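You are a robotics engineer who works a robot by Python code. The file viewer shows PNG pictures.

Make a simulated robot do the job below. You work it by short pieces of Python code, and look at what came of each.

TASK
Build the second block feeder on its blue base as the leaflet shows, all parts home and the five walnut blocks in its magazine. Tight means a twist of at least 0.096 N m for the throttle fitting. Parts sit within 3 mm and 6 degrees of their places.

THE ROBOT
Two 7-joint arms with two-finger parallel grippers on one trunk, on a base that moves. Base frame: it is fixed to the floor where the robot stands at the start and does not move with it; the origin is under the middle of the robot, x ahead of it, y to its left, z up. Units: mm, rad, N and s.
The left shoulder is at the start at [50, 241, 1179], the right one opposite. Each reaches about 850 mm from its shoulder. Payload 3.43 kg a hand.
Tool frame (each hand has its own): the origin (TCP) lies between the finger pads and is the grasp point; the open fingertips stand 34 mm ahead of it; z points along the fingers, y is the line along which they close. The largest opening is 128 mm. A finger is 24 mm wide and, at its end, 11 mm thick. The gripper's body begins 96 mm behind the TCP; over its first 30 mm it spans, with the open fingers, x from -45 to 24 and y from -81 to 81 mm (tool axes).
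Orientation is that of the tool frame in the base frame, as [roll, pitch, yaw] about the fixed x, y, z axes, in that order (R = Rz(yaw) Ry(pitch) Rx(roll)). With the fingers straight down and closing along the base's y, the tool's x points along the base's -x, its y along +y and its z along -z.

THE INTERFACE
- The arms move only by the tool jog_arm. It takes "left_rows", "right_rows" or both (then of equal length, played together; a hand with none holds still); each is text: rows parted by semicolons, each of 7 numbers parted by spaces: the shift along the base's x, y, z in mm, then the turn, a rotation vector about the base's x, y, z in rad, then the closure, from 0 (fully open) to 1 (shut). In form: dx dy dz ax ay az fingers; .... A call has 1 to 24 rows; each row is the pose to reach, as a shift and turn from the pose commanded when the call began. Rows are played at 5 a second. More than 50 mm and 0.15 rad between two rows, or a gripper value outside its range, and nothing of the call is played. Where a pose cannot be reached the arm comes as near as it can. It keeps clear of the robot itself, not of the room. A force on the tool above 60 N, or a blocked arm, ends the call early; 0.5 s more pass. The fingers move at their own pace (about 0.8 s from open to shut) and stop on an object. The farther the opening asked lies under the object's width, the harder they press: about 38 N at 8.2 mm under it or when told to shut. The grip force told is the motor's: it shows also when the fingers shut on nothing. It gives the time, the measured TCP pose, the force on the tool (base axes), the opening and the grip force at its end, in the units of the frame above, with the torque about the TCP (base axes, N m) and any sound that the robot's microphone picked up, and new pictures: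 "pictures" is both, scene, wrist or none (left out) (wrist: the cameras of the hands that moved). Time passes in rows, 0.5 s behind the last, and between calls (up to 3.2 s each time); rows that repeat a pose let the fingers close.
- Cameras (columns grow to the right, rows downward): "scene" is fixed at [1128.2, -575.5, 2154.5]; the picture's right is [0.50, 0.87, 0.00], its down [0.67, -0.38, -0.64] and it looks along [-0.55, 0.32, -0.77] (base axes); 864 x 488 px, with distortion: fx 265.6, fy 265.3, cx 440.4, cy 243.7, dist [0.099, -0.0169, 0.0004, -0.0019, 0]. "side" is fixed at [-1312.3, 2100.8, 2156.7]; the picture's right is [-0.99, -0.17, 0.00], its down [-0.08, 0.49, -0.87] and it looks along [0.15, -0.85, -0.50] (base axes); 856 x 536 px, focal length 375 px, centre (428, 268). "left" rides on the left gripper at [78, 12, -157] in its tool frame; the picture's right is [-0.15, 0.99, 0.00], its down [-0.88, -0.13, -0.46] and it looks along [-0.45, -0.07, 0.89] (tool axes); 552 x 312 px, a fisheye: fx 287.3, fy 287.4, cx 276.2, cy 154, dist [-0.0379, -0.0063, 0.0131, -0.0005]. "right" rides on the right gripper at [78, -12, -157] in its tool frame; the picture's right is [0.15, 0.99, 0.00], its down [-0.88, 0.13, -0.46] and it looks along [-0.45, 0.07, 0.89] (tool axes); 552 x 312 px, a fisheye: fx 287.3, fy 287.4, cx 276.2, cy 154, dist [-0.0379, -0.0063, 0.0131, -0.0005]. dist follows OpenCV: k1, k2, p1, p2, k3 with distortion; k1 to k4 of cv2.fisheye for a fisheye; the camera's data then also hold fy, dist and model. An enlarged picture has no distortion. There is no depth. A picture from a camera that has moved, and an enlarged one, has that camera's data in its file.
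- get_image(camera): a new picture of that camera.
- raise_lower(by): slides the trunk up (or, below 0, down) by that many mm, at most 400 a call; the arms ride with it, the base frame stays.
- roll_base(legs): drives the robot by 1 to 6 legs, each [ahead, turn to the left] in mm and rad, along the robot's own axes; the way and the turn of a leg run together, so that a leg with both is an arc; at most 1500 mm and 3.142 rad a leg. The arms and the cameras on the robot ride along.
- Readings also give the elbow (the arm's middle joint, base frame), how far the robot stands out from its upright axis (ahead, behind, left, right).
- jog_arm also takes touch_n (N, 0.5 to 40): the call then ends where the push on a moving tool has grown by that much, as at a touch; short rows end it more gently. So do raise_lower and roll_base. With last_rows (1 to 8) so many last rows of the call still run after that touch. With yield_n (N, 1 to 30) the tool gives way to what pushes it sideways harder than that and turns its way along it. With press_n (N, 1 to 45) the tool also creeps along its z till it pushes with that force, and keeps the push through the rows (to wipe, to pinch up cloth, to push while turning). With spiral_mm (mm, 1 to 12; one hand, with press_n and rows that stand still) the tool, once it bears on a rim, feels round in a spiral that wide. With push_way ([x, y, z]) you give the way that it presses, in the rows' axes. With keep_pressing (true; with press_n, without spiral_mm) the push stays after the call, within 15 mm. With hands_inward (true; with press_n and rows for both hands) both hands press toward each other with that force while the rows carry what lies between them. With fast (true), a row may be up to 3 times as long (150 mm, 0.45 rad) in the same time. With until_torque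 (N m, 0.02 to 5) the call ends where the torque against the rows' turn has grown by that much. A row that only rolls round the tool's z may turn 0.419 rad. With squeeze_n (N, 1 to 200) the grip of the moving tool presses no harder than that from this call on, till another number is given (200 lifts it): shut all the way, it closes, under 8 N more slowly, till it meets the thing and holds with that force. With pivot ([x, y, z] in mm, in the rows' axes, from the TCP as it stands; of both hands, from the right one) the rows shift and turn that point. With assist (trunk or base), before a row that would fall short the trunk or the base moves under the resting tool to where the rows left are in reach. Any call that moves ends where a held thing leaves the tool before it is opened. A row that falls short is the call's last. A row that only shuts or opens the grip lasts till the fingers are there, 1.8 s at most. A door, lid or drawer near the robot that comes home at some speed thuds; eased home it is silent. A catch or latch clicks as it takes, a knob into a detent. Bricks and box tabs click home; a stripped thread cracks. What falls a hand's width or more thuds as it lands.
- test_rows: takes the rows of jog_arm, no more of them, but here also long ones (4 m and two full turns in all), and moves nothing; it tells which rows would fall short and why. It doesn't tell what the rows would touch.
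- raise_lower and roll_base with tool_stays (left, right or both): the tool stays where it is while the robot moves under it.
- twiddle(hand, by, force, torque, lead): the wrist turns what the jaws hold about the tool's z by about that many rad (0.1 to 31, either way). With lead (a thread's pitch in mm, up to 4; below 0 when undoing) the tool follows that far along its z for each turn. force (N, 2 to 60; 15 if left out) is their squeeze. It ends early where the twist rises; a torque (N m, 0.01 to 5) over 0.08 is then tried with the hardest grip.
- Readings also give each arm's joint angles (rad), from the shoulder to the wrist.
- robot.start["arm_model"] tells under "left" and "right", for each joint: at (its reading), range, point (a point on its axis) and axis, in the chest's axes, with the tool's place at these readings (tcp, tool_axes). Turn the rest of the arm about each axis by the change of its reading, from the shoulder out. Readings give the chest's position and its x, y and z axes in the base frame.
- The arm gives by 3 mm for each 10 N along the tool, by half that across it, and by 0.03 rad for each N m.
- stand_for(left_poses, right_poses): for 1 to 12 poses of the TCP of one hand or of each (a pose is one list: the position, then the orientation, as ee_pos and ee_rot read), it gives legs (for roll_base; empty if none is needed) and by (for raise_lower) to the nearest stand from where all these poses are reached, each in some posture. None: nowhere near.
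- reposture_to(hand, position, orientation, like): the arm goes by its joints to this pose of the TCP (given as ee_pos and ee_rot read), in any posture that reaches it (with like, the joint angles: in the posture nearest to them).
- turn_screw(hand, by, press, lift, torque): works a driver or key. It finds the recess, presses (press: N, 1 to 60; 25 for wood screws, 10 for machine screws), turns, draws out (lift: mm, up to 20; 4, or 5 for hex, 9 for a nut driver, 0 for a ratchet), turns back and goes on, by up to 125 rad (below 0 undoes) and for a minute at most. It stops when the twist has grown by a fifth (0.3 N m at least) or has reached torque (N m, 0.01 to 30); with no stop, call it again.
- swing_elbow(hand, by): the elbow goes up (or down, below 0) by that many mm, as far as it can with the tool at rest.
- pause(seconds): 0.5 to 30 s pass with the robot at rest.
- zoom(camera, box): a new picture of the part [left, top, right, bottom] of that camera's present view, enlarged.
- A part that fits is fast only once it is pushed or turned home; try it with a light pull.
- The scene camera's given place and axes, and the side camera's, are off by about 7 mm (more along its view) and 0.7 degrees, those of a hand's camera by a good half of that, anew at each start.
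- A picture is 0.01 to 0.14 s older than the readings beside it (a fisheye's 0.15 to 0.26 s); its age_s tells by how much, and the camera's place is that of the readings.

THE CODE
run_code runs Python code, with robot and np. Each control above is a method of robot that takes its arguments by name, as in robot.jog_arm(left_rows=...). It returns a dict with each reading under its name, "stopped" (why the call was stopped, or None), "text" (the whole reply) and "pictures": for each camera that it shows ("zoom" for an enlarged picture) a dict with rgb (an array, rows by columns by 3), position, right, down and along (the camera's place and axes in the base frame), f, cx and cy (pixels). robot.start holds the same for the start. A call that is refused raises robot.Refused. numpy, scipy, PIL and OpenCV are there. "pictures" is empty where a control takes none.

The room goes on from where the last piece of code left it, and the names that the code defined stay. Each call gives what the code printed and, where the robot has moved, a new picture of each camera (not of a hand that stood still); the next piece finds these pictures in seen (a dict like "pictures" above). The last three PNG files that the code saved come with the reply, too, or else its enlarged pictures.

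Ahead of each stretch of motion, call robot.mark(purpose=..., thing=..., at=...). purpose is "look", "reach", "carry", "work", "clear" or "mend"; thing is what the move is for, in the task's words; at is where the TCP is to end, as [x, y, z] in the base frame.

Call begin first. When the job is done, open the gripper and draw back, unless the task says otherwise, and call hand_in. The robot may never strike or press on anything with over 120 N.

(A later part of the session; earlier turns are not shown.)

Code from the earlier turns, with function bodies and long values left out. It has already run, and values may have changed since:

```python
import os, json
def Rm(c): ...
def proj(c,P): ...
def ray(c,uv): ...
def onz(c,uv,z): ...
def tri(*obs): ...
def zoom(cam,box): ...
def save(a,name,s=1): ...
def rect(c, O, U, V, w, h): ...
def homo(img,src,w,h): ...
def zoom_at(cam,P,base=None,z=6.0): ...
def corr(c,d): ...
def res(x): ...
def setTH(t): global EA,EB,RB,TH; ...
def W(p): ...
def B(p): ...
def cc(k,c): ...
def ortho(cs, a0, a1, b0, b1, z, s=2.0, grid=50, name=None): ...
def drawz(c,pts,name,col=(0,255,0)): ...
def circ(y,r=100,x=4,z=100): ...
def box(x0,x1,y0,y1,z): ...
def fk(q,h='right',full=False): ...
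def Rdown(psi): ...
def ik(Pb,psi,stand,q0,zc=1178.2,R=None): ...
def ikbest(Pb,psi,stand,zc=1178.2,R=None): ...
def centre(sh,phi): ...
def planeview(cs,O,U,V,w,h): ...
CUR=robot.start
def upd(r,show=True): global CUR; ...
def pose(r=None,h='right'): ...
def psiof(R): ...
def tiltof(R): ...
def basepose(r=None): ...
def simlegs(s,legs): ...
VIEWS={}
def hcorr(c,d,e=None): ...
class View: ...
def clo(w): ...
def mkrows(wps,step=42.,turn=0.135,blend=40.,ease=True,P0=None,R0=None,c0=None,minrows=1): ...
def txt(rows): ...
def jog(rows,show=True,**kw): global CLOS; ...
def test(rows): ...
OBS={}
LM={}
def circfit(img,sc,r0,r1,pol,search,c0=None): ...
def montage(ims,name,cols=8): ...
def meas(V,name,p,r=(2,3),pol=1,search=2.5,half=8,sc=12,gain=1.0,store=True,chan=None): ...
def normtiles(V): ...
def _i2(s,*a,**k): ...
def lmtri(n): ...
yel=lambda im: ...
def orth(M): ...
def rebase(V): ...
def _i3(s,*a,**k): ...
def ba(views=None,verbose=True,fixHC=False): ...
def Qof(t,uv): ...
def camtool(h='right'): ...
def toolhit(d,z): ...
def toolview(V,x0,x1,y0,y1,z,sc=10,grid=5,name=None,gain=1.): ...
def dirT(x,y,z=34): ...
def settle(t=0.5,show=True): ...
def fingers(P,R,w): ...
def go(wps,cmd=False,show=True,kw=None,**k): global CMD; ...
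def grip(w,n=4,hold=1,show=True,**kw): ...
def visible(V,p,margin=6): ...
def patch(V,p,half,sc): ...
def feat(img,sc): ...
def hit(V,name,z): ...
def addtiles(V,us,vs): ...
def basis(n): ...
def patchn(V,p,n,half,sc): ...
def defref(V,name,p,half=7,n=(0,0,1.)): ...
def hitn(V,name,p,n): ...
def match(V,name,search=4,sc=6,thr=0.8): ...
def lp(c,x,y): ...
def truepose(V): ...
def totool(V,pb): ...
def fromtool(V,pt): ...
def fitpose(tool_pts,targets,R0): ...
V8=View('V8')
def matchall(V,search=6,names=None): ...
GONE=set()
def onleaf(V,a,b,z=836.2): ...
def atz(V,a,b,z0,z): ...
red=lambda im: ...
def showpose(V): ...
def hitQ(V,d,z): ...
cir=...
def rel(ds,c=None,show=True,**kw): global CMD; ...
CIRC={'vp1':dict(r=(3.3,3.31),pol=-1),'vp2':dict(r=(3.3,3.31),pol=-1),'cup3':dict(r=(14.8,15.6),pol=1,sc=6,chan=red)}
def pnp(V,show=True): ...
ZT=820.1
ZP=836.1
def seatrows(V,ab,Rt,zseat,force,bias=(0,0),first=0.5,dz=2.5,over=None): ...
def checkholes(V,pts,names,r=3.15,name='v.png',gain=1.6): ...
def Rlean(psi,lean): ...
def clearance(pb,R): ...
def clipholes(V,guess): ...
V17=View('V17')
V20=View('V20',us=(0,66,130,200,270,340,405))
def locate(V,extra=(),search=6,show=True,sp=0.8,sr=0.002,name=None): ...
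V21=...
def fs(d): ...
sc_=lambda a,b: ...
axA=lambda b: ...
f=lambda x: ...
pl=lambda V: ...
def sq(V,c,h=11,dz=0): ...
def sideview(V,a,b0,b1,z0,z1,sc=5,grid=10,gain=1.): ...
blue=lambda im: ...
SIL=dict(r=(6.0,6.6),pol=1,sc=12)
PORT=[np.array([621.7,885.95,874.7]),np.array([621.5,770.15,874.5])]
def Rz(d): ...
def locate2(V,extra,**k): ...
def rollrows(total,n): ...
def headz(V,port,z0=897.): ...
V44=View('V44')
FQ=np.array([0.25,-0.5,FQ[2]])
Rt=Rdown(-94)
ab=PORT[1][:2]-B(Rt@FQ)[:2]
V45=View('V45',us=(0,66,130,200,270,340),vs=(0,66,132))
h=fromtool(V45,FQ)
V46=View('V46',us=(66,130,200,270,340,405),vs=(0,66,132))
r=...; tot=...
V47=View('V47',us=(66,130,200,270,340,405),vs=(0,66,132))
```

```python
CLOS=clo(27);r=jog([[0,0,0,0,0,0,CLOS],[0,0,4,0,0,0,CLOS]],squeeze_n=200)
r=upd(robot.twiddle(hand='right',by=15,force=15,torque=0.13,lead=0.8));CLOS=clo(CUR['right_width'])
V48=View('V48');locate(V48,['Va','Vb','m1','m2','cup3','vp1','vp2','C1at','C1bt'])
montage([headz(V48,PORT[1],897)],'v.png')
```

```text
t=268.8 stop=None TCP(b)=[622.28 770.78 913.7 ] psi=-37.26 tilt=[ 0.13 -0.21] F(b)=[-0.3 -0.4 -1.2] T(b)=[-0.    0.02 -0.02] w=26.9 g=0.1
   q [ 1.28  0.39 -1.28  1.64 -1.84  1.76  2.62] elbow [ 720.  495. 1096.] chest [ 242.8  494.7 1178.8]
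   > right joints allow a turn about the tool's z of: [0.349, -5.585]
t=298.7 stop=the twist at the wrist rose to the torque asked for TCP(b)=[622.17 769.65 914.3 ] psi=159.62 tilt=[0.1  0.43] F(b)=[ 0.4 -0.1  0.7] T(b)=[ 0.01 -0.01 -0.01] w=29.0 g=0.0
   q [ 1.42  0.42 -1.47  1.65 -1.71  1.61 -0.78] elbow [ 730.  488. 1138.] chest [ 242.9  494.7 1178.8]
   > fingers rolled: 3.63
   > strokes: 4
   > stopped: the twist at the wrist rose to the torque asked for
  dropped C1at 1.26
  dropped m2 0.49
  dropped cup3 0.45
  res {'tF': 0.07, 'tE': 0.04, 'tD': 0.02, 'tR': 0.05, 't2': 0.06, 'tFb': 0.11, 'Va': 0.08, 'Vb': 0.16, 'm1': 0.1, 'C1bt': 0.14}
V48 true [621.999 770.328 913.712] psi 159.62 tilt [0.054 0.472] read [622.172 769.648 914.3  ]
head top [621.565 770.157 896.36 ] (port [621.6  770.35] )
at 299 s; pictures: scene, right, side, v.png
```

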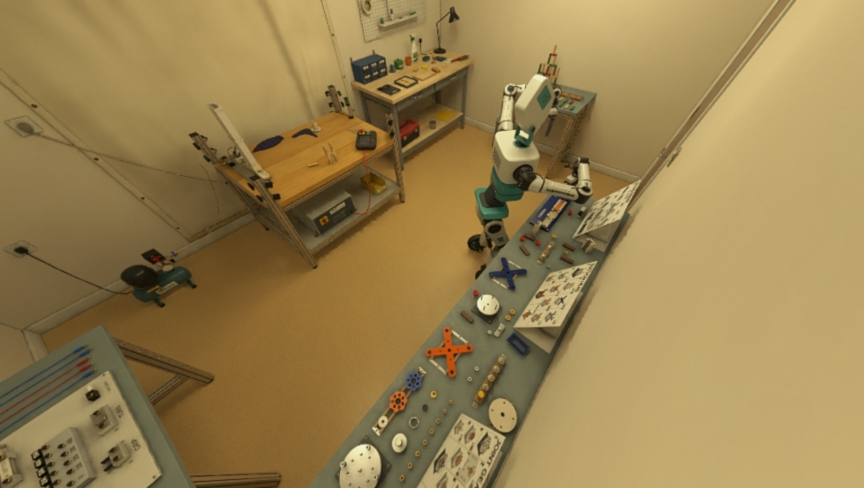

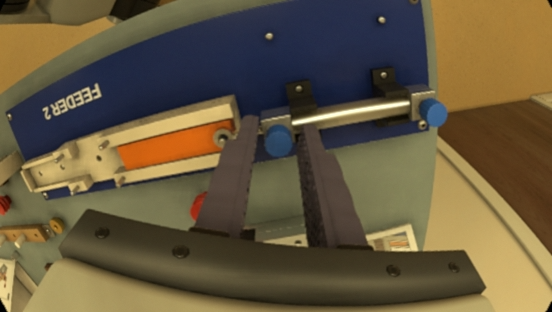

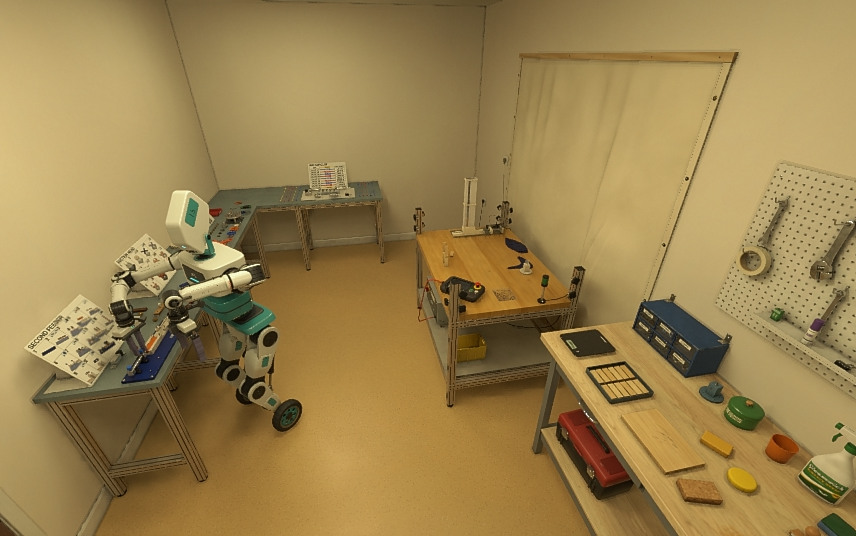

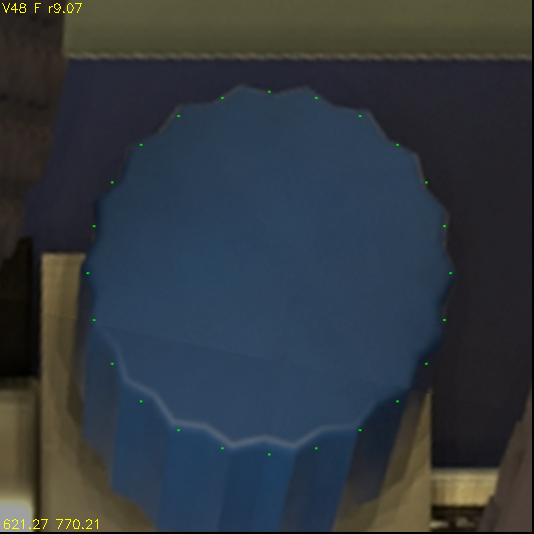

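```python
ims=[]
for V in(V8,V17,V20,V21,V44,V45):
    for n,p in(('vh1',(757,781.6,828)),('vh2',(759.6,689.7,828))):
        if visible(V,p): ims.append(meas(V,n,p,r=(3.9,4.15),pol=0,search=1.5,store=False)[1])
montage(ims,'v2.png',6);print(LM['vp1'],LM['vp2'])
vd=(LM['vp1']-LM['vp2'])[:2];vd/=np.linalg.norm(vd);vpsi=np.degrees(np.arctan2(vd[1],vd[0]));pv=LM['vp2'][:2]+vd*5.5;print(vpsi,pv,clearance(np.r_[pv,859],Rdown(vpsi)))
CMD=truepose(V48);p0=B(CMD[0])
robot.mark(purpose='clear',thing='second throttle fitting',at=list(W([p0[0],p0[1],950])))
robot.mark(purpose='reach',thing='valve',at=list(W([*pv,859])))
go([((p0[0],p0[1],955),None,29),((pv[0]-10,pv[1],950),vpsi+5,34),((*pv,898),vpsi,34)],cmd=True,blend=[18,30],kw=dict(squeeze_n=200))
settle()
V49=View('V49');locate(V49,['vp1','vp2','cup3','m1','m3'])
V49.top(690,810,660,810,828,sc=8,grid=10,name='v.png');
```

```text
[757.333 764.003 850.986] [758.342 730.009 850.979]
91.6991201086758 [758.179 735.506] (27.0, 171.5)
t=301.6 stop=None TCP(b)=[758.96 734.7  897.7 ] psi=91.94 tilt=[0.2  0.06] F(b)=[-0.6  0.3 -0.1] T(b)=[-0.01 -0.04 -0.04] w=34.0 g=0.0
   q [ 1.38  0.6  -1.42  1.42 -1.74  1.59 -0.  ] elbow [ 744.  435. 1132.] chest [ 242.9  494.7 1178.8]
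   > right joints allow a turn about the tool's z of: [2.967, -2.967]
t=302.1 stop=None TCP(b)=[758.87 734.73 897.5 ] psi=91.94 tilt=[0.15 0.06] F(b)=[-0.4 -0.2 -0.7] T(b)=[-0.03 -0.01 -0.01] w=34.0 g=0.1
   q [ 1.38  0.6  -1.42  1.43 -1.74  1.59 -0.  ] elbow [ 746.  437. 1131.] chest [ 242.9  494.7 1178.8]
  dropped m1 1.84
  res {'tF': 0.04, 'tFb': 0.03, 'fh': 0.03, 'vp1': 0.06, 'vp2': 0.02, 'cup3': 0.07}
V49 true [758.792 735.534 897.698] psi 91.96 tilt [0.158 0.06 ] read [758.871 734.732 897.5  ]
at 302 s; pictures: scene, right, side, v2.png, v.png
```

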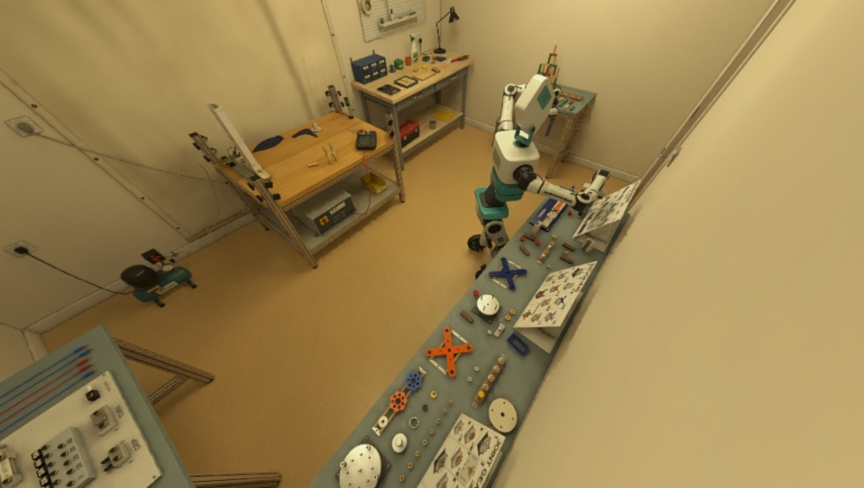

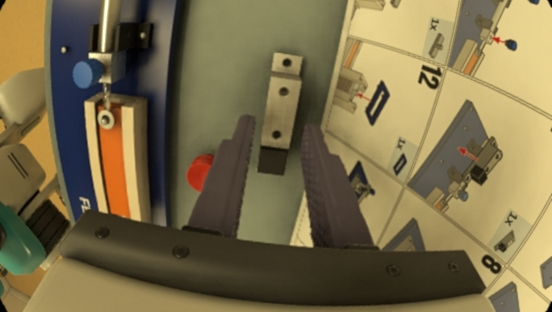

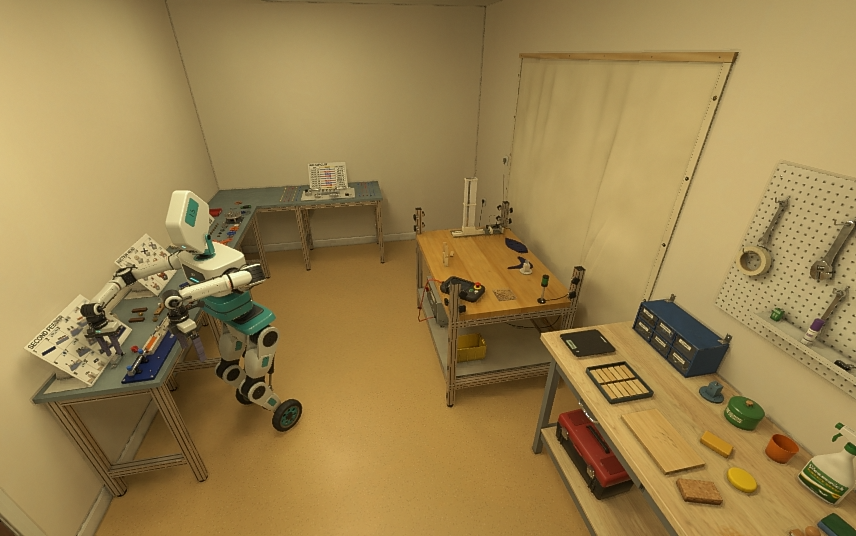

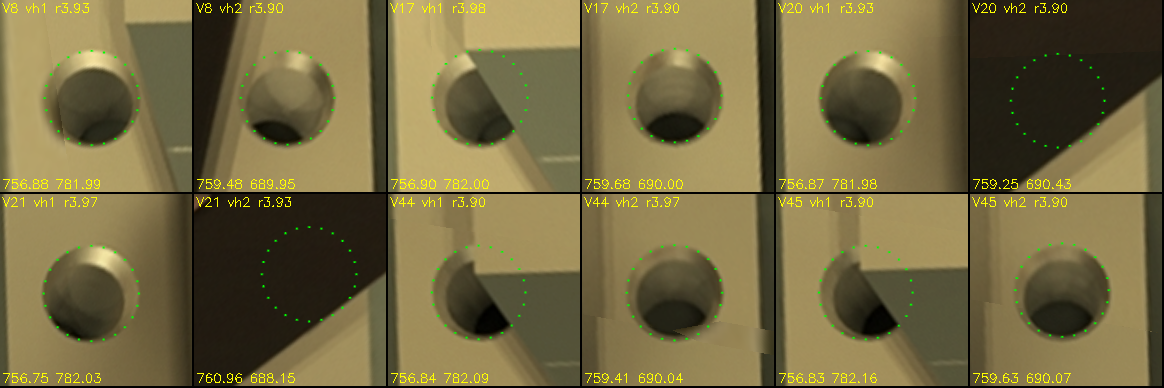

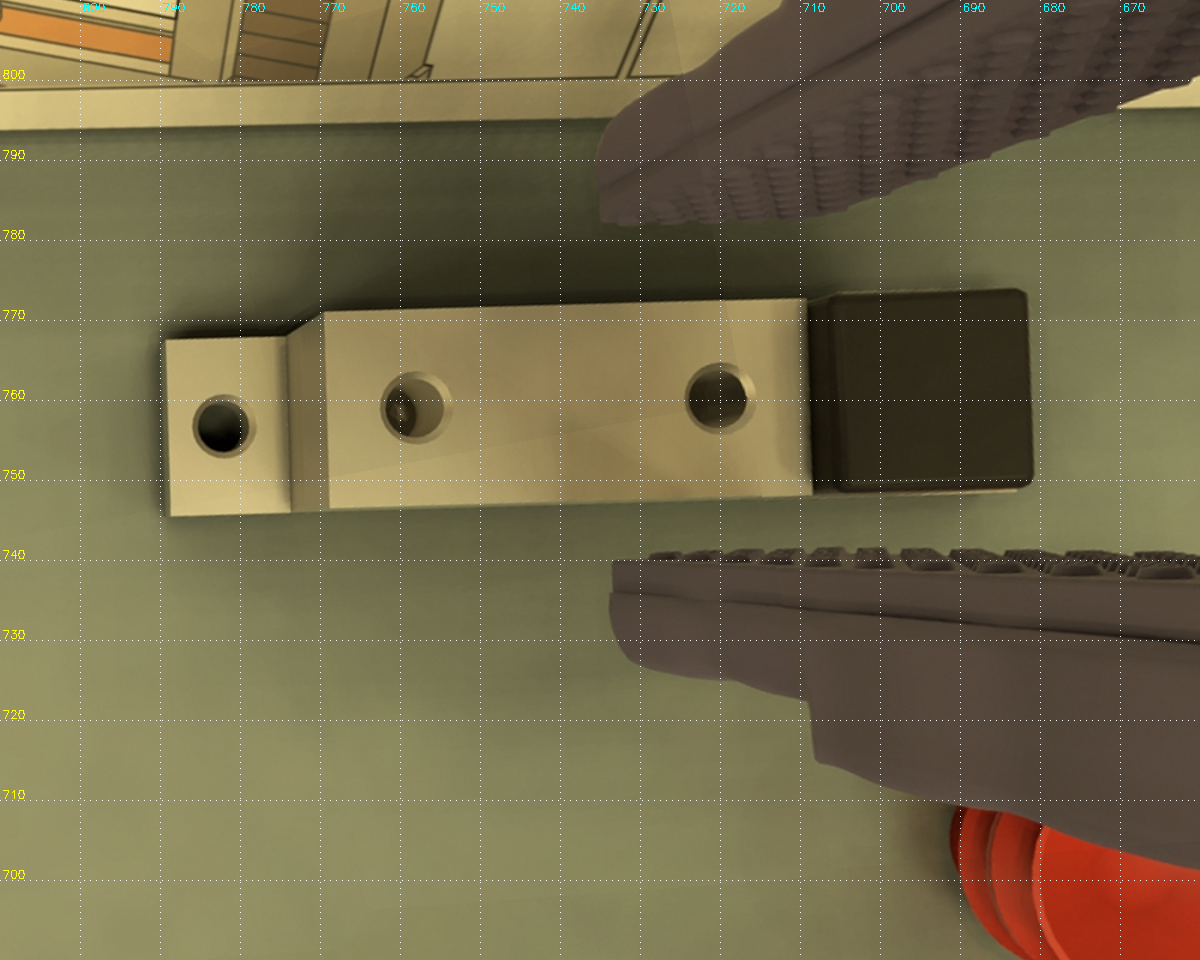

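```python
import inspect
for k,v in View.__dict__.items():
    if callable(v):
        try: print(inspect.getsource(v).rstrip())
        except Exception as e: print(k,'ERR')
print({k:np.round(v,1).tolist() for k,v in LM.items()})
print(CIRC)
print(SIL)
showpose(V49)
```

```text
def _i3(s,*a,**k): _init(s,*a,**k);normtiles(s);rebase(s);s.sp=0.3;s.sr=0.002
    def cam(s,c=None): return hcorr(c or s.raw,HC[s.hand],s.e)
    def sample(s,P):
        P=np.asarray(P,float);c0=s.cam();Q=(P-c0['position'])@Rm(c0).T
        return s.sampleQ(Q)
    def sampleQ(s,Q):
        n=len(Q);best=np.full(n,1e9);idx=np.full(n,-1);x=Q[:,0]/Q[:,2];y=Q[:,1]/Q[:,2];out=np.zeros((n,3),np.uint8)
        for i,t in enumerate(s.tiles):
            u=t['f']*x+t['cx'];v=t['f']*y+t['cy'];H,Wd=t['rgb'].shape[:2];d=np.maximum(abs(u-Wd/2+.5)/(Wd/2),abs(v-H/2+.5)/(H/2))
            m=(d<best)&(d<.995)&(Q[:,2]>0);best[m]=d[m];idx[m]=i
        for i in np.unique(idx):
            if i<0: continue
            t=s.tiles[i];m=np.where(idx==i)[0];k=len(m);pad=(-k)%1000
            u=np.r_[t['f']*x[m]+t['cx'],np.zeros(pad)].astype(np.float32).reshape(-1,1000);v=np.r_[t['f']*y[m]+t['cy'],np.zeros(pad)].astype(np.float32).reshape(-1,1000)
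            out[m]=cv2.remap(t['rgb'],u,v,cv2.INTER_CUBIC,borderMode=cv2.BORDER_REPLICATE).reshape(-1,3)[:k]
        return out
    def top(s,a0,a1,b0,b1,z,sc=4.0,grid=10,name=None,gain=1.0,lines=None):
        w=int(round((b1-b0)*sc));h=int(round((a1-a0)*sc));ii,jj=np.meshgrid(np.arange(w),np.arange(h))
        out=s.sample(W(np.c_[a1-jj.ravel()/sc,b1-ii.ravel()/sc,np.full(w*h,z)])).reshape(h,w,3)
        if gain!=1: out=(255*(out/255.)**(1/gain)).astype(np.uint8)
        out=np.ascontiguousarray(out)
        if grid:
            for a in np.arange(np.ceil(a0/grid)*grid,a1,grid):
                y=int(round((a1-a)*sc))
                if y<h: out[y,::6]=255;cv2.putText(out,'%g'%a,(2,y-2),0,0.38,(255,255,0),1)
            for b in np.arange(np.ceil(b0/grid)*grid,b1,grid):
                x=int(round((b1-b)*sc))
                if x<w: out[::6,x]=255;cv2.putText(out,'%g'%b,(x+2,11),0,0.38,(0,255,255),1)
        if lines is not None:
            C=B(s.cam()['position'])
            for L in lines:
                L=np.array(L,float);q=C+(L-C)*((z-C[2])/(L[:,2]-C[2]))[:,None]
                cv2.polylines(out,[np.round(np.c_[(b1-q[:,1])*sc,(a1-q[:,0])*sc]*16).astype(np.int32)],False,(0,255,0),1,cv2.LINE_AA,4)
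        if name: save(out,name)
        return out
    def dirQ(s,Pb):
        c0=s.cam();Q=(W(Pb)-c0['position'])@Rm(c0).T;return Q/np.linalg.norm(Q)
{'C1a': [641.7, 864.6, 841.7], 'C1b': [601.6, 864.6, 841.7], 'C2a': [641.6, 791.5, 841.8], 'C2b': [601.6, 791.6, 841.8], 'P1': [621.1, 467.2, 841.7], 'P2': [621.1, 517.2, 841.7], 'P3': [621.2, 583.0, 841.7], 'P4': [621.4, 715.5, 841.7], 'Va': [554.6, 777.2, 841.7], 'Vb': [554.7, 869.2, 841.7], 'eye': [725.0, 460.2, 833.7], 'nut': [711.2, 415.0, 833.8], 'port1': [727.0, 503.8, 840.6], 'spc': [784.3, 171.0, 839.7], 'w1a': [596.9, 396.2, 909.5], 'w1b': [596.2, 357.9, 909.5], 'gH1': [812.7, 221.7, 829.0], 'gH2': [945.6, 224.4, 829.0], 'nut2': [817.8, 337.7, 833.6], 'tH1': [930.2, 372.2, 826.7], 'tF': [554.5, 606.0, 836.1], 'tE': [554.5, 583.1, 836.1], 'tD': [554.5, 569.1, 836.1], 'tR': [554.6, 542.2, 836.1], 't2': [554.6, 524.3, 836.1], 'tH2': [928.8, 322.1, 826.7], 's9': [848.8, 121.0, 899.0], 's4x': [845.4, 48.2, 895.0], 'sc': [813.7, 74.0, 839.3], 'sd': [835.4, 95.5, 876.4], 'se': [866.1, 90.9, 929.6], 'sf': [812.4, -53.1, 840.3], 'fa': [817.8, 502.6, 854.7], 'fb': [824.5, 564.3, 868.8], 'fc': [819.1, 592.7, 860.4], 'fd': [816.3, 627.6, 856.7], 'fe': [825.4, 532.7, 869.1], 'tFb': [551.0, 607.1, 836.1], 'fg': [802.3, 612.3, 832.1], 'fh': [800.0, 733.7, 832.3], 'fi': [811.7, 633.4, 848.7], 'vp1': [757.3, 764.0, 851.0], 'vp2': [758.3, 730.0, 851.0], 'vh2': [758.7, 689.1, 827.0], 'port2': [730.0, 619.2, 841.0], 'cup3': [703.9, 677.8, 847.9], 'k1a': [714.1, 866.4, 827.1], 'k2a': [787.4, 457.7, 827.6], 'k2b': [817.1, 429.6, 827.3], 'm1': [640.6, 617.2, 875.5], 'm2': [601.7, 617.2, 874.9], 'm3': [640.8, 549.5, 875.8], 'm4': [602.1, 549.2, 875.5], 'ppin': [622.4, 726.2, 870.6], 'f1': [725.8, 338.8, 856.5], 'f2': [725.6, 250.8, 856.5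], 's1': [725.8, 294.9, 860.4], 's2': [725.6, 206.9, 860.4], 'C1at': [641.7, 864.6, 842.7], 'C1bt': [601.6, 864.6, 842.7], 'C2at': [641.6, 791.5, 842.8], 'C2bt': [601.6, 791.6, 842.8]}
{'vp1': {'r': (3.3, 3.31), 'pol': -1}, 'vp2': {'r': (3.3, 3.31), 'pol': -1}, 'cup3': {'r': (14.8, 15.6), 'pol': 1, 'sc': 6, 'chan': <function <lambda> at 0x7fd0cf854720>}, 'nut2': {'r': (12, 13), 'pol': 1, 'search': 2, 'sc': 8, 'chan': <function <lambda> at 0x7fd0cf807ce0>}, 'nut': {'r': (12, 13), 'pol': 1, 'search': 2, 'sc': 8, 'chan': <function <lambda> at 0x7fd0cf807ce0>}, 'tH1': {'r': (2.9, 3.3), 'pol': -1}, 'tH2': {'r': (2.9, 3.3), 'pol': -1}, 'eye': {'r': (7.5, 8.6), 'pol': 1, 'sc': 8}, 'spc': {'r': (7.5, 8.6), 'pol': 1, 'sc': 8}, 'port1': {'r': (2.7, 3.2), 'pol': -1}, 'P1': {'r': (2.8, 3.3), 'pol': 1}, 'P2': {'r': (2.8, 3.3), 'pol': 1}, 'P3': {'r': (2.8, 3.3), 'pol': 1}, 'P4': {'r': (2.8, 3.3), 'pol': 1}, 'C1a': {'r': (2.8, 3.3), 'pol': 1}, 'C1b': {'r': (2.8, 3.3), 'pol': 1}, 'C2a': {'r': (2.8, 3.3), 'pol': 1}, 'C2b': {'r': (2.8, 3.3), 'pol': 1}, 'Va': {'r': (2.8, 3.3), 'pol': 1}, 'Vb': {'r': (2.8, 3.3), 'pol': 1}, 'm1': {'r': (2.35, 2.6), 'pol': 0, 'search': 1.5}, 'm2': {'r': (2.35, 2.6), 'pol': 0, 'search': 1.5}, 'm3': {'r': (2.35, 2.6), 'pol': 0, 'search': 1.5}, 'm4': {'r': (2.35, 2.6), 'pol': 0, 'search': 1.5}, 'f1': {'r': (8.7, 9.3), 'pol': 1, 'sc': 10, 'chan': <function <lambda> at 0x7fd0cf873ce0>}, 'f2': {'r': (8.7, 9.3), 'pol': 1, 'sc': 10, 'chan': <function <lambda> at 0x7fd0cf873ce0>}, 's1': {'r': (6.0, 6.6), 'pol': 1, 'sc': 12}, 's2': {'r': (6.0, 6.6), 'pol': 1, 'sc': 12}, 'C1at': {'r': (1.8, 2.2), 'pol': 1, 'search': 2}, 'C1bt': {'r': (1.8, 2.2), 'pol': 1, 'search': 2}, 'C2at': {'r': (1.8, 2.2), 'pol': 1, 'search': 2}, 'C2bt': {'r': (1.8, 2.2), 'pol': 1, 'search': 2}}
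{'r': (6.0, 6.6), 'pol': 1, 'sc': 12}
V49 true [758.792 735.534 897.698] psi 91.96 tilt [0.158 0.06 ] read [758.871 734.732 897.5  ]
at 302 s; pictures: none, as the robot has not moved
```

```python
V49.top(715,800,670,800,851,6,10,name='a.png',gain=1.4)
r=robot.get_image(camera='right');save(r['pictures']['right'],'b.png',2)
import os;print([f for f in os.listdir('.') if f.endswith('.png')])
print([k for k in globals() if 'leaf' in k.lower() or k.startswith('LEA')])
```

```text
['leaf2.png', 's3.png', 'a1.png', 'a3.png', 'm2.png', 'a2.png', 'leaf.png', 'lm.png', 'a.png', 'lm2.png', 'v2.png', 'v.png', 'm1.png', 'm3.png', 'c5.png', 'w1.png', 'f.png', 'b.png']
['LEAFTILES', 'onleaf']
at 302 s; pictures: a.png, b.png
```

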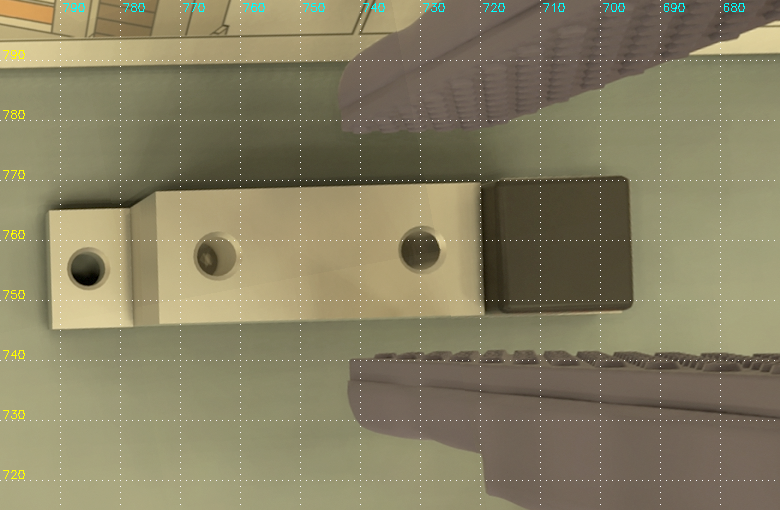

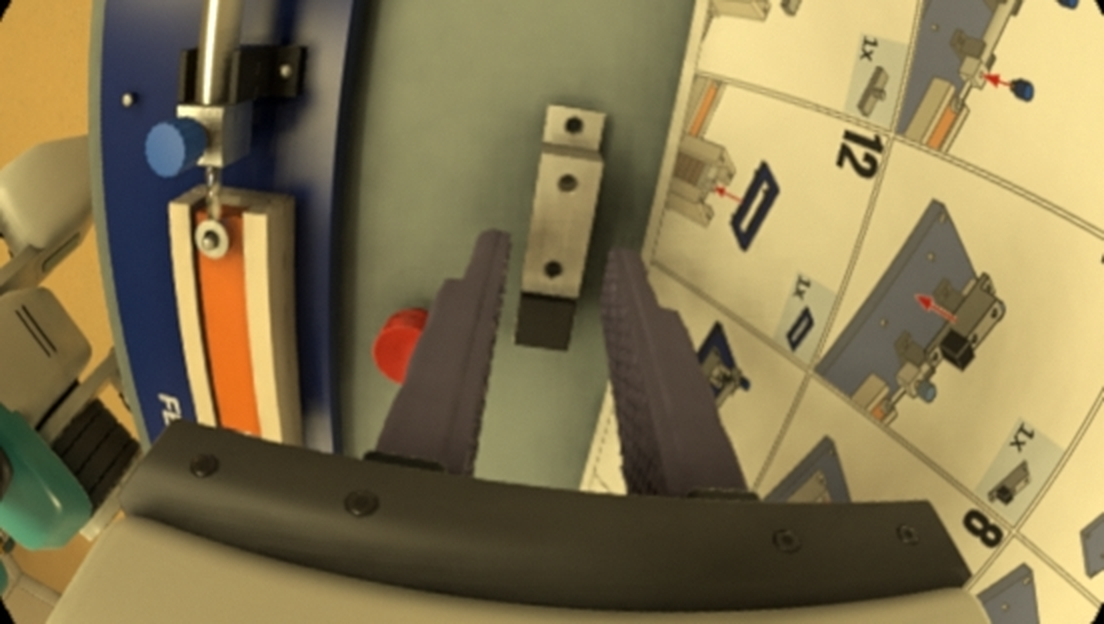

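```python
print(clearance((*pv,859),Rdown(vpsi)))
robot.mark(purpose='reach',thing='valve',at=list(map(float,W((*pv,859)))))
CMD=truepose(V49)
r=go([((*pv,859),vpsi,34)],cmd=True,step=12,kw=dict(touch_n=4))
if not r['stopped']:
    grip(10,n=2,hold=2)
    GONE|={'vp1','vp2'}
    settle()
    V50=View('V50')
    locate(V50,['cup3','m1','m2','C2at','C1at','Va','Vb'],name='lm.png');showpose(V50)
    V50.top(715,800,670,800,851,6,10,name='a.png',gain=1.4)
```

```text
(27.0, 171.5)
t=304.1 stop=None TCP(b)=[757.84 734.27 859.6 ] psi=91.66 tilt=[-0.09 -0.17] F(b)=[-0.1  0.5 -0.2] T(b)=[ 0.02 -0.01  0.  ] w=34.0 g=0.1
   q [ 1.32  0.59 -1.44  1.4  -1.77  1.52 -0.01] elbow [ 743.  431. 1117.] chest [ 242.9  494.6 1178.8]
   > right joints allow a turn about the tool's z of: [2.967, -2.967]
t=305.7 stop=None TCP(b)=[758.16 734.25 859.8 ] psi=91.66 tilt=[ 0.04 -0.17] F(b)=[ 0.7 -0.2  0.3] T(b)=[ 0.02 -0.01 -0.02] w=21.8 g=37.7
   q [ 1.32  0.59 -1.44  1.4  -1.77  1.52 -0.01] elbow [ 743.  431. 1117.] chest [ 242.9  494.7 1178.8]
   > right joints allow a turn about the tool's z of: [2.967, -2.967]
t=306.2 stop=None TCP(b)=[758.16 734.25 859.8 ] psi=91.66 tilt=[ 0.04 -0.17] F(b)=[-0.4 -0.5 -0.1] T(b)=[ 0.01 -0.01  0.  ] w=21.8 g=37.7
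   q [ 1.32  0.59 -1.44  1.4  -1.77  1.52 -0.01] elbow [ 743.  431. 1117.] chest [ 242.9  494.7 1178.8]
  res {'tF': 0.06, 'tFb': 0.1, 'fh': 0.09, 'cup3': 0.05, 'C2at': 0.12, 'Va': 0.08}
V50 true [757.561 735.043 859.961] psi 91.66 tilt [-0.023 -0.202] read [758.155 734.255 859.8  ]
V50 true [757.561 735.043 859.961] psi 91.66 tilt [-0.023 -0.202] read [758.155 734.255 859.8  ]
at 306 s; pictures: scene, right, side, lm.png, a.png
```

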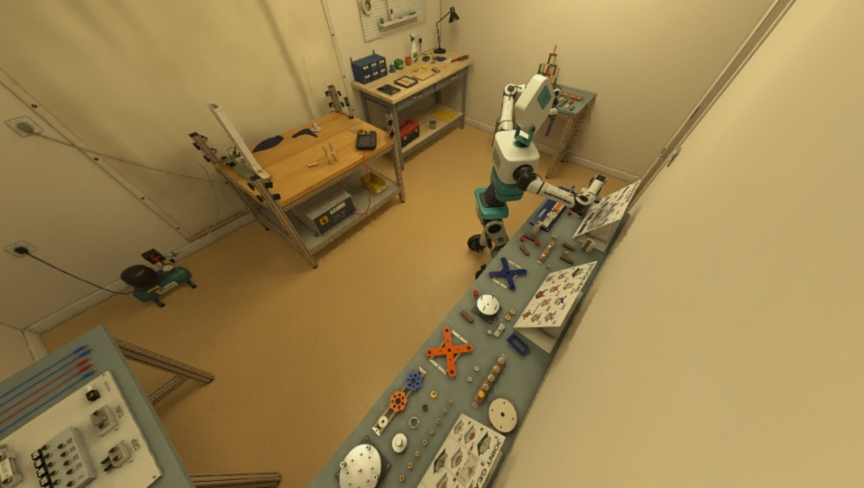

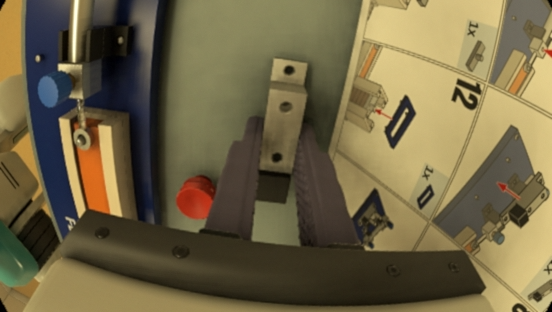

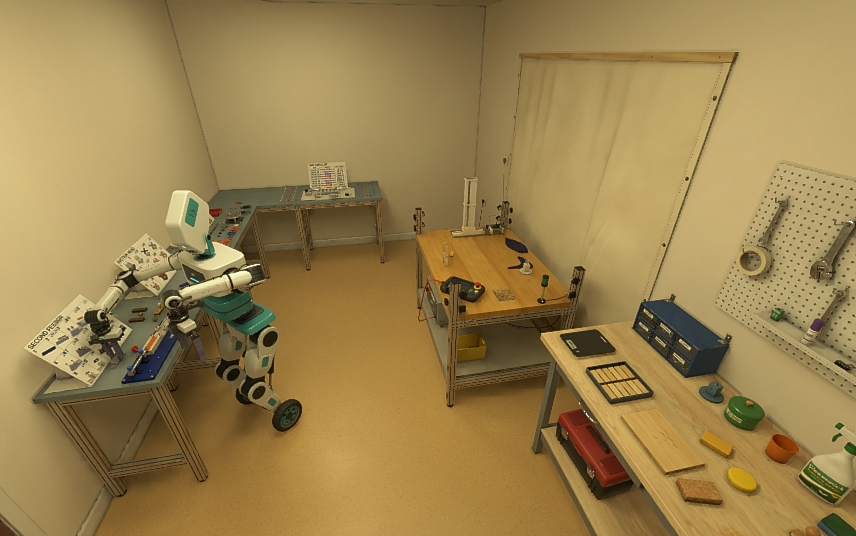

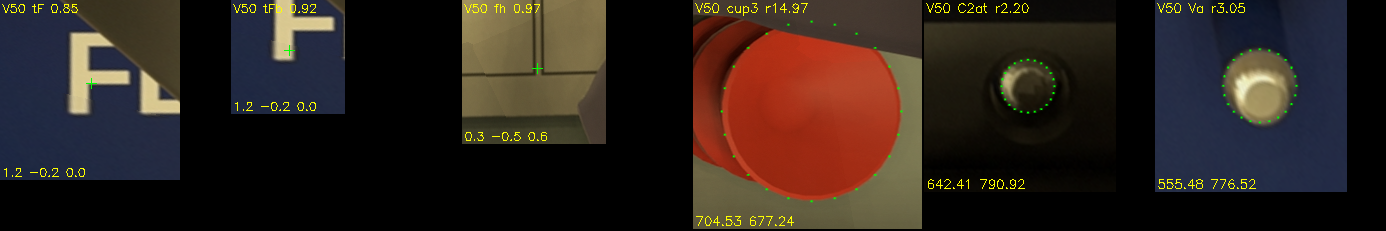

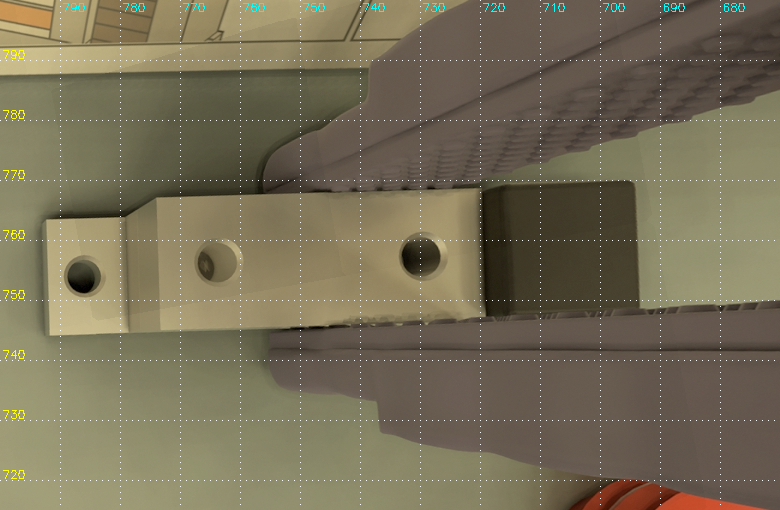

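```python
ims=[]
for V in (V49,V50):
    q1,im=meas(V,'x',(756.5,782,828),r=(3.9,4.0),pol=0,search=2.5,store=False,sc=16,gain=1.4);ims.append(im)
    q2,im=meas(V,'x',(757,764,851),r=(3.3,4.2),pol=-1,search=2.5,store=False,sc=16,gain=1.4);ims.append(im)
    q3,im=meas(V,'x',(758,730,851),r=(3.3,4.2),pol=-1,search=2.5,store=False,sc=16,gain=1.4);ims.append(im)
    print(q1,q2,q3)
montage(ims,'v.png',3)
# body edges
def edges(V,z,bs,a0,a1):
    out=[]
    for b in bs:
        aa=np.arange(a0,a1,0.05);c=np.mean([V.sample(W(np.c_[aa,np.full(len(aa),b+d),np.full(len(aa),z)])).astype(float) for d in(-1,-.5,0,.5,1)],0).sum(1)
        g=np.convolve(np.gradient(c),np.ones(7)/7,'same');g[:5]=0;g[-5:]=0
        out.append((b,aa[g.argmax()],aa[g.argmin()]))
    return np.array(out)
print(edges(V50,851,[772,768,764,760,740,730,722],742,772))
print(edges(V49,851,[772,768,764,760,740,730,722],742,772))
```

```text
[757.407 781.57  828.   ] [757.334 763.945 851.   ] [758.329 730.002 851.   ]
[756.339 781.529 828.   ] [756.3   763.837 851.   ] [757.271 729.896 851.   ]
[[772.   744.95 767.2 ]
 [768.   745.   767.35]
 [764.   745.1  767.45]
 [760.   745.15 767.55]
 [740.   746.25 768.05]
 [730.   746.7  768.35]
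 [722.   747.05 768.65]]
[[772.   746.1  768.25]
 [768.   746.25 768.35]
 [764.   746.35 768.45]
 [760.   746.45 768.6 ]
 [740.   746.75 769.15]
 [730.   762.4  769.45]
 [722.   747.45 769.65]]
at 306 s; pictures: v.png
```

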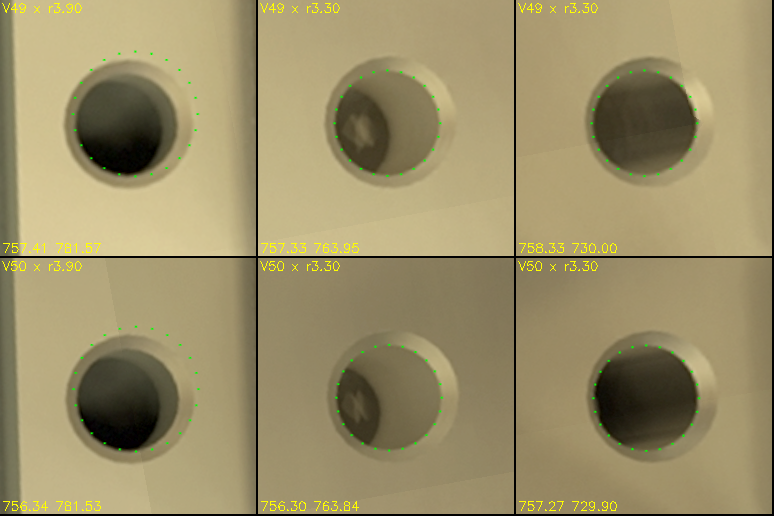

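```python
vh1=np.array([755.75,781.9,828]);vh2=vh1+92*np.array([np.sin(np.radians(1.66)),-np.cos(np.radians(1.66)),0])
gv=[totool(V50,vh1),totool(V50,vh2)];gp=[totool(V50,(756.3,763.84,851)),totool(V50,(757.27,729.9,851))]
Pg,Rg=truepose(V50);ZG=B(Pg)[2]-ZT;print(gv,ZG)
TV=[(555.0,869.0),(554.9,777.05)]
ab,Rt=fitpose(gv,TV,Rg);zs=ZP+ZG;print(ab,psiof(Rt),zs)
CMD=truepose(V50);p=B(CMD[0])
wps=[((p[0],p[1],895),None,None),((715,752,962),None,None),((565,820,965),Rt,None),((*ab,zs+11),Rt,None)]
rows=mkrows(wps,P0=CMD[0],R0=CMD[1],blend=[25,35,30]);test(rows);print(np.round(B(rows[:,:3]+CMD[0])))
```

```text
[array([47.002, -0.434, 31.796]), array([-44.997,  -0.441,  32.119])] 39.86092811400056
[555.402 822.134] 89.94231564731247 875.9609281140006
10 every row is in reach
[[757. 735. 880.]
 [744. 740. 916.]
 [722. 750. 947.]
 [689. 764. 962.]
 [652. 780. 963.]
 [616. 797. 964.]
 [580. 813. 963.]
 [561. 821. 932.]
 [557. 822. 902.]
 [555. 822. 887.]]
at 306 s; pictures: scene, side
```

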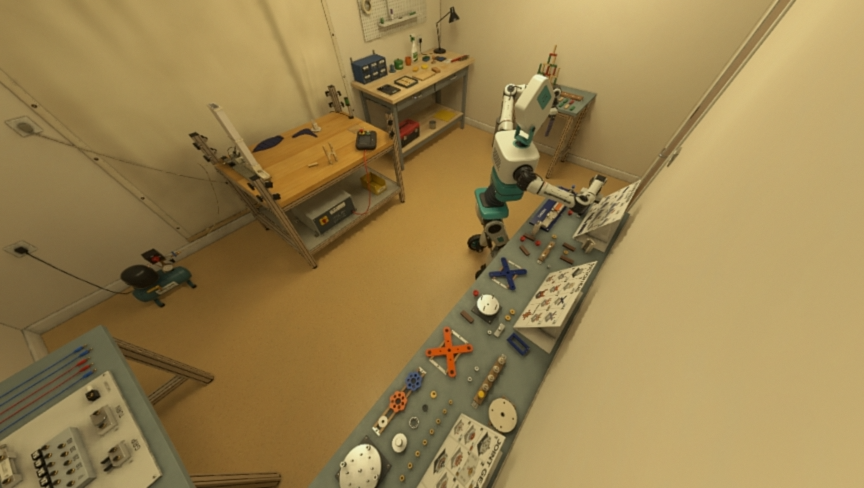

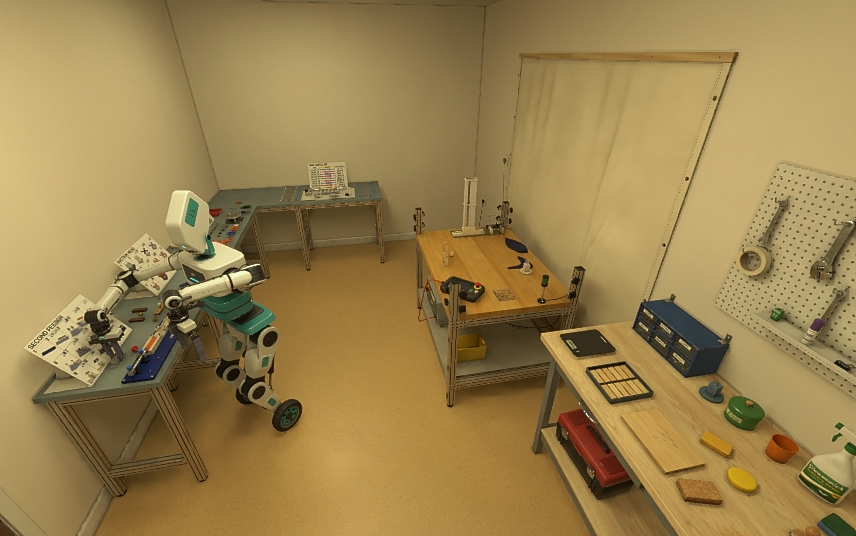

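```python
print('left',B(pose(h='left')[0]))
robot.mark(purpose='carry',thing='valve',at=list(map(float,W((*ab,zs+11)))))
r=go(wps,cmd=True,blend=[25,35,30])
settle()
V51=View('V51')
locate(V51,['cup3','m1','m2','C2at','C1at','C1bt','C2bt'],name='lm.png');showpose(V51)
p=[fromtool(V51,g) for g in gv];print(p)
V51.top(525,660,755,900,B(truepose(V51)[0])[2]-31.9,6,10,name='a.png',gain=1.4,lines=[cir(p[0],3.95,p[0][2]),cir(TV[0],3,841.7),cir(TV[1],3,841.7)])
```

```text
left [ 225.652 1089.659 1121.3  ]
t=308.7 stop=None TCP(b)=[555.11 822.66 885.1 ] psi=89.77 tilt=[ 0.03 -0.  ] F(b)=[ 0.9 -0.  -1.5] T(b)=[ 0.03  0.03 -0.03] w=21.8 g=37.7
   q [ 1.36  0.17 -1.49  1.48 -1.78  1.6   0.52] elbow [ 684.  553. 1115.] chest [ 242.9  494.8 1178.8]
   > right joints allow a turn about the tool's z of: [2.618, -3.491]
t=309.2 stop=None TCP(b)=[555.35 822.46 885.7 ] psi=89.77 tilt=[ 0.03 -0.11] F(b)=[-0.3  0.2 -1.1] T(b)=[ 0.02 -0.03  0.03] w=21.8 g=38.3
   q [ 1.36  0.17 -1.48  1.48 -1.78  1.6   0.52] elbow [ 684.  553. 1115.] chest [ 242.9  494.7 1178.8]
  dropped C2at 2.02
  dropped C1bt 1.18
  res {'fh': 0.3, 'C1at': 0.28, 'C2bt': 0.16}
V51 true [554.123 821.076 885.169] psi 90.06 tilt [ 0.17  -0.158] read [555.352 822.46  885.7  ]
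V51 true [554.123 821.076 885.169] psi 90.06 tilt [ 0.17  -0.158] read [555.352 822.46  885.7  ]
[array([553.736, 867.99 , 853.242]), array([553.824, 775.99 , 853.173])]
at 309 s; pictures: scene, right, side, lm.png, a.png
```

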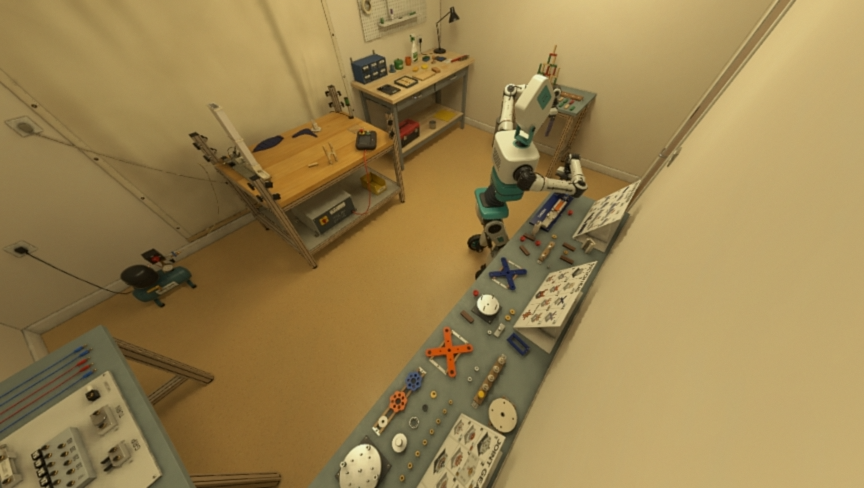

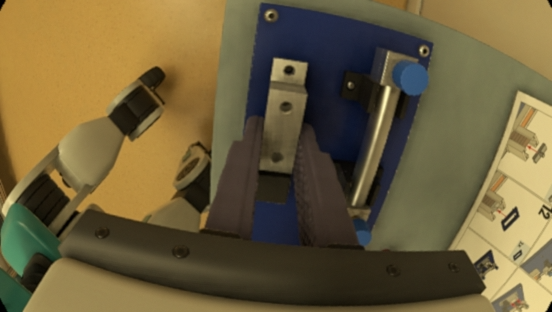

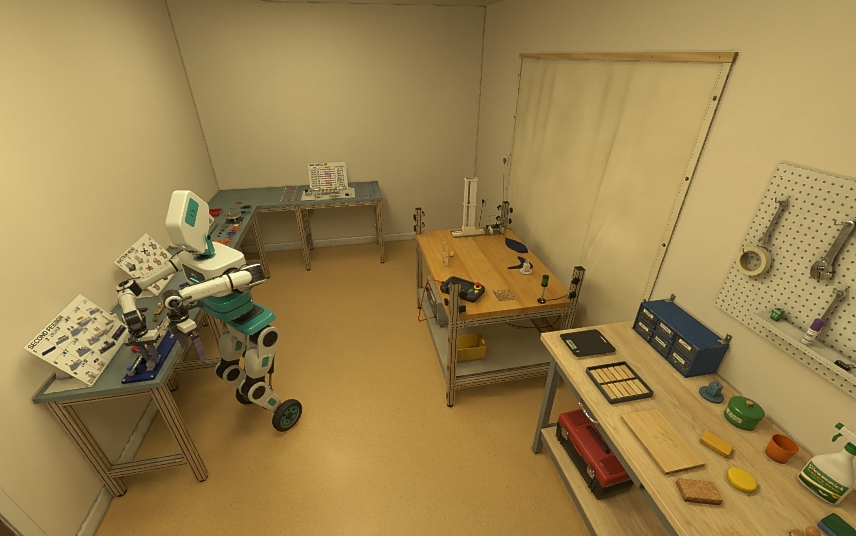

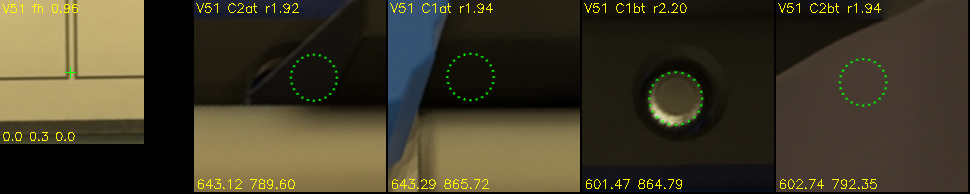

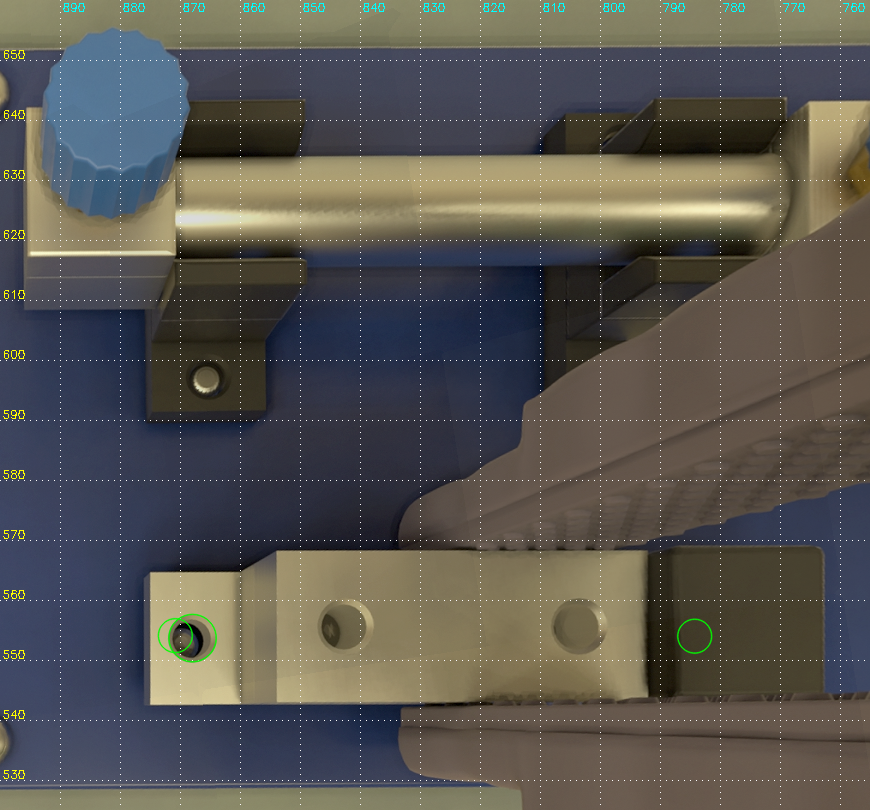

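```python
for n in ['C2at','C1at','C2bt','C1bt']: OBS.pop(('V51',n),None)
V51.e=V51.e*0
locate(V51,['C1bt'],name=None);showpose(V51)
V51.top(510,690,880,940,836.1,6,10,name='a.png',gain=1.3)
for k,V in VIEWS.items():
    if V.hand=='right' and visible(V,(540,912,836),6) and visible(V,(660,912,836),6): print(k,np.round(B(V.cam()['position'])),[n for (v,n) in OBS if v==k])
```

```text
res {'fh': 0.02, 'C1bt': 0.02}
V51 true [555.527 822.235 885.615] psi 89.74 tilt [ 0.017 -0.109] read [555.352 822.46  885.7  ]
V51 true [555.527 822.235 885.615] psi 89.74 tilt [ 0.017 -0.109] read [555.352 822.46  885.7  ]
V1 [ 407.  579. 1326.] ['P1', 'P2', 'P3', 'P4', 'C2a', 'C2b', 'C1a', 'C1b', 'Va', 'Vb', 'tH1', 'tH2', 'nut', 'eye', 'w1a', 'w1b', 'w2a', 'w2b', 'nut2', 'spc', 'tF', 'tE', 'tD', 'tR', 't2', 'fa', 'fe', 'tFb', 'fh', 'vp1', 'vp2', 'cup3', 'k2a', 'k1a']
V2 [ 594.  428. 1186.] ['P1', 'P2', 'P3', 'P4', 'C2a', 'C2b', 'C1a', 'C1b', 'Va', 'Vb', 'gH1', 'gH2', 'nut', 'eye', 'w1a', 'w1b', 'spc', 'tF', 'tE', 'tD', 'tR', 't2', 's9', 'sc', 'sd', 'fa', 'fb', 'fc', 'fd', 'fe', 'tFb', 'fg', 'fi', 'k2a', 'f1', 'f2', 's1', 's2']
V18 [ 512.  779. 1026.] ['tF', 'tE', 'tD', 'tR', 't2', 'fa', 'C1a', 'C1b', 'Va', 'Vb', 'm1', 'm3']
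V19 [ 511.  779. 1013.] ['tF', 'tE', 'tD', 'tR', 'fa', 'tFb', 'C1a', 'C1b', 'Va', 'Vb']
V22 [ 514.  852. 1027.] ['tF', 'fa', 'fb', 'fc', 'fe', 'fg', 'Va', 'Vb', 'cup3']
V23 [ 513.  851. 1015.] ['tF', 'fa', 'fe', 'fg', 'Va', 'Vb', 'cup3']
V28 [ 843.  445. 1147.] ['tR', 't2', 's9', 'sc', 'fa', 'fb', 'fc', 'fd', 'fe', 'fg', 'fi', 'nut2', 'eye', 'cup3', 'spc', 'vp1', 'vp2', 'Va', 'port2', 'port1', 'f1', 'f2', 's1', 's2']
V29 [ 713.  690. 1052.] ['tF', 'tFb', 'eye', 'Vb', 'nut', 'm1', 'm2', 'm3', 'm4']
V30 [ 714.  691. 1034.] ['tF', 'tFb', 'eye', 'Vb', 'nut', 'ppin', 'm1', 'm2', 'm3', 'm4']
V37 [ 609.  807. 1083.] ['Vb', 'vp1']
V38 [ 610.  807. 1072.] ['fh', 'Vb', 'vp1', 'C1at', 'C1bt']
V39 [ 681.  832. 1072.] ['Va', 'Vb', 'C1at']
V40 [ 680.  829. 1067.] ['Va', 'Vb', 'C1at', 'C2at']
V41 [ 558.  934. 1068.] ['tF', 'tE', 'tD', 'tFb', 'Va', 'Vb', 'C1bt']
V44 [ 628.  690. 1081.] ['fh', 'Va', 'vp1', 'vp2', 'C1bt', 'C2bt']
V46 [ 692.  734. 1073.] ['tF', 'tE', 'tD', 'tFb', 'Va', 'm1', 'm2']
at 309 s; pictures: a.png
```

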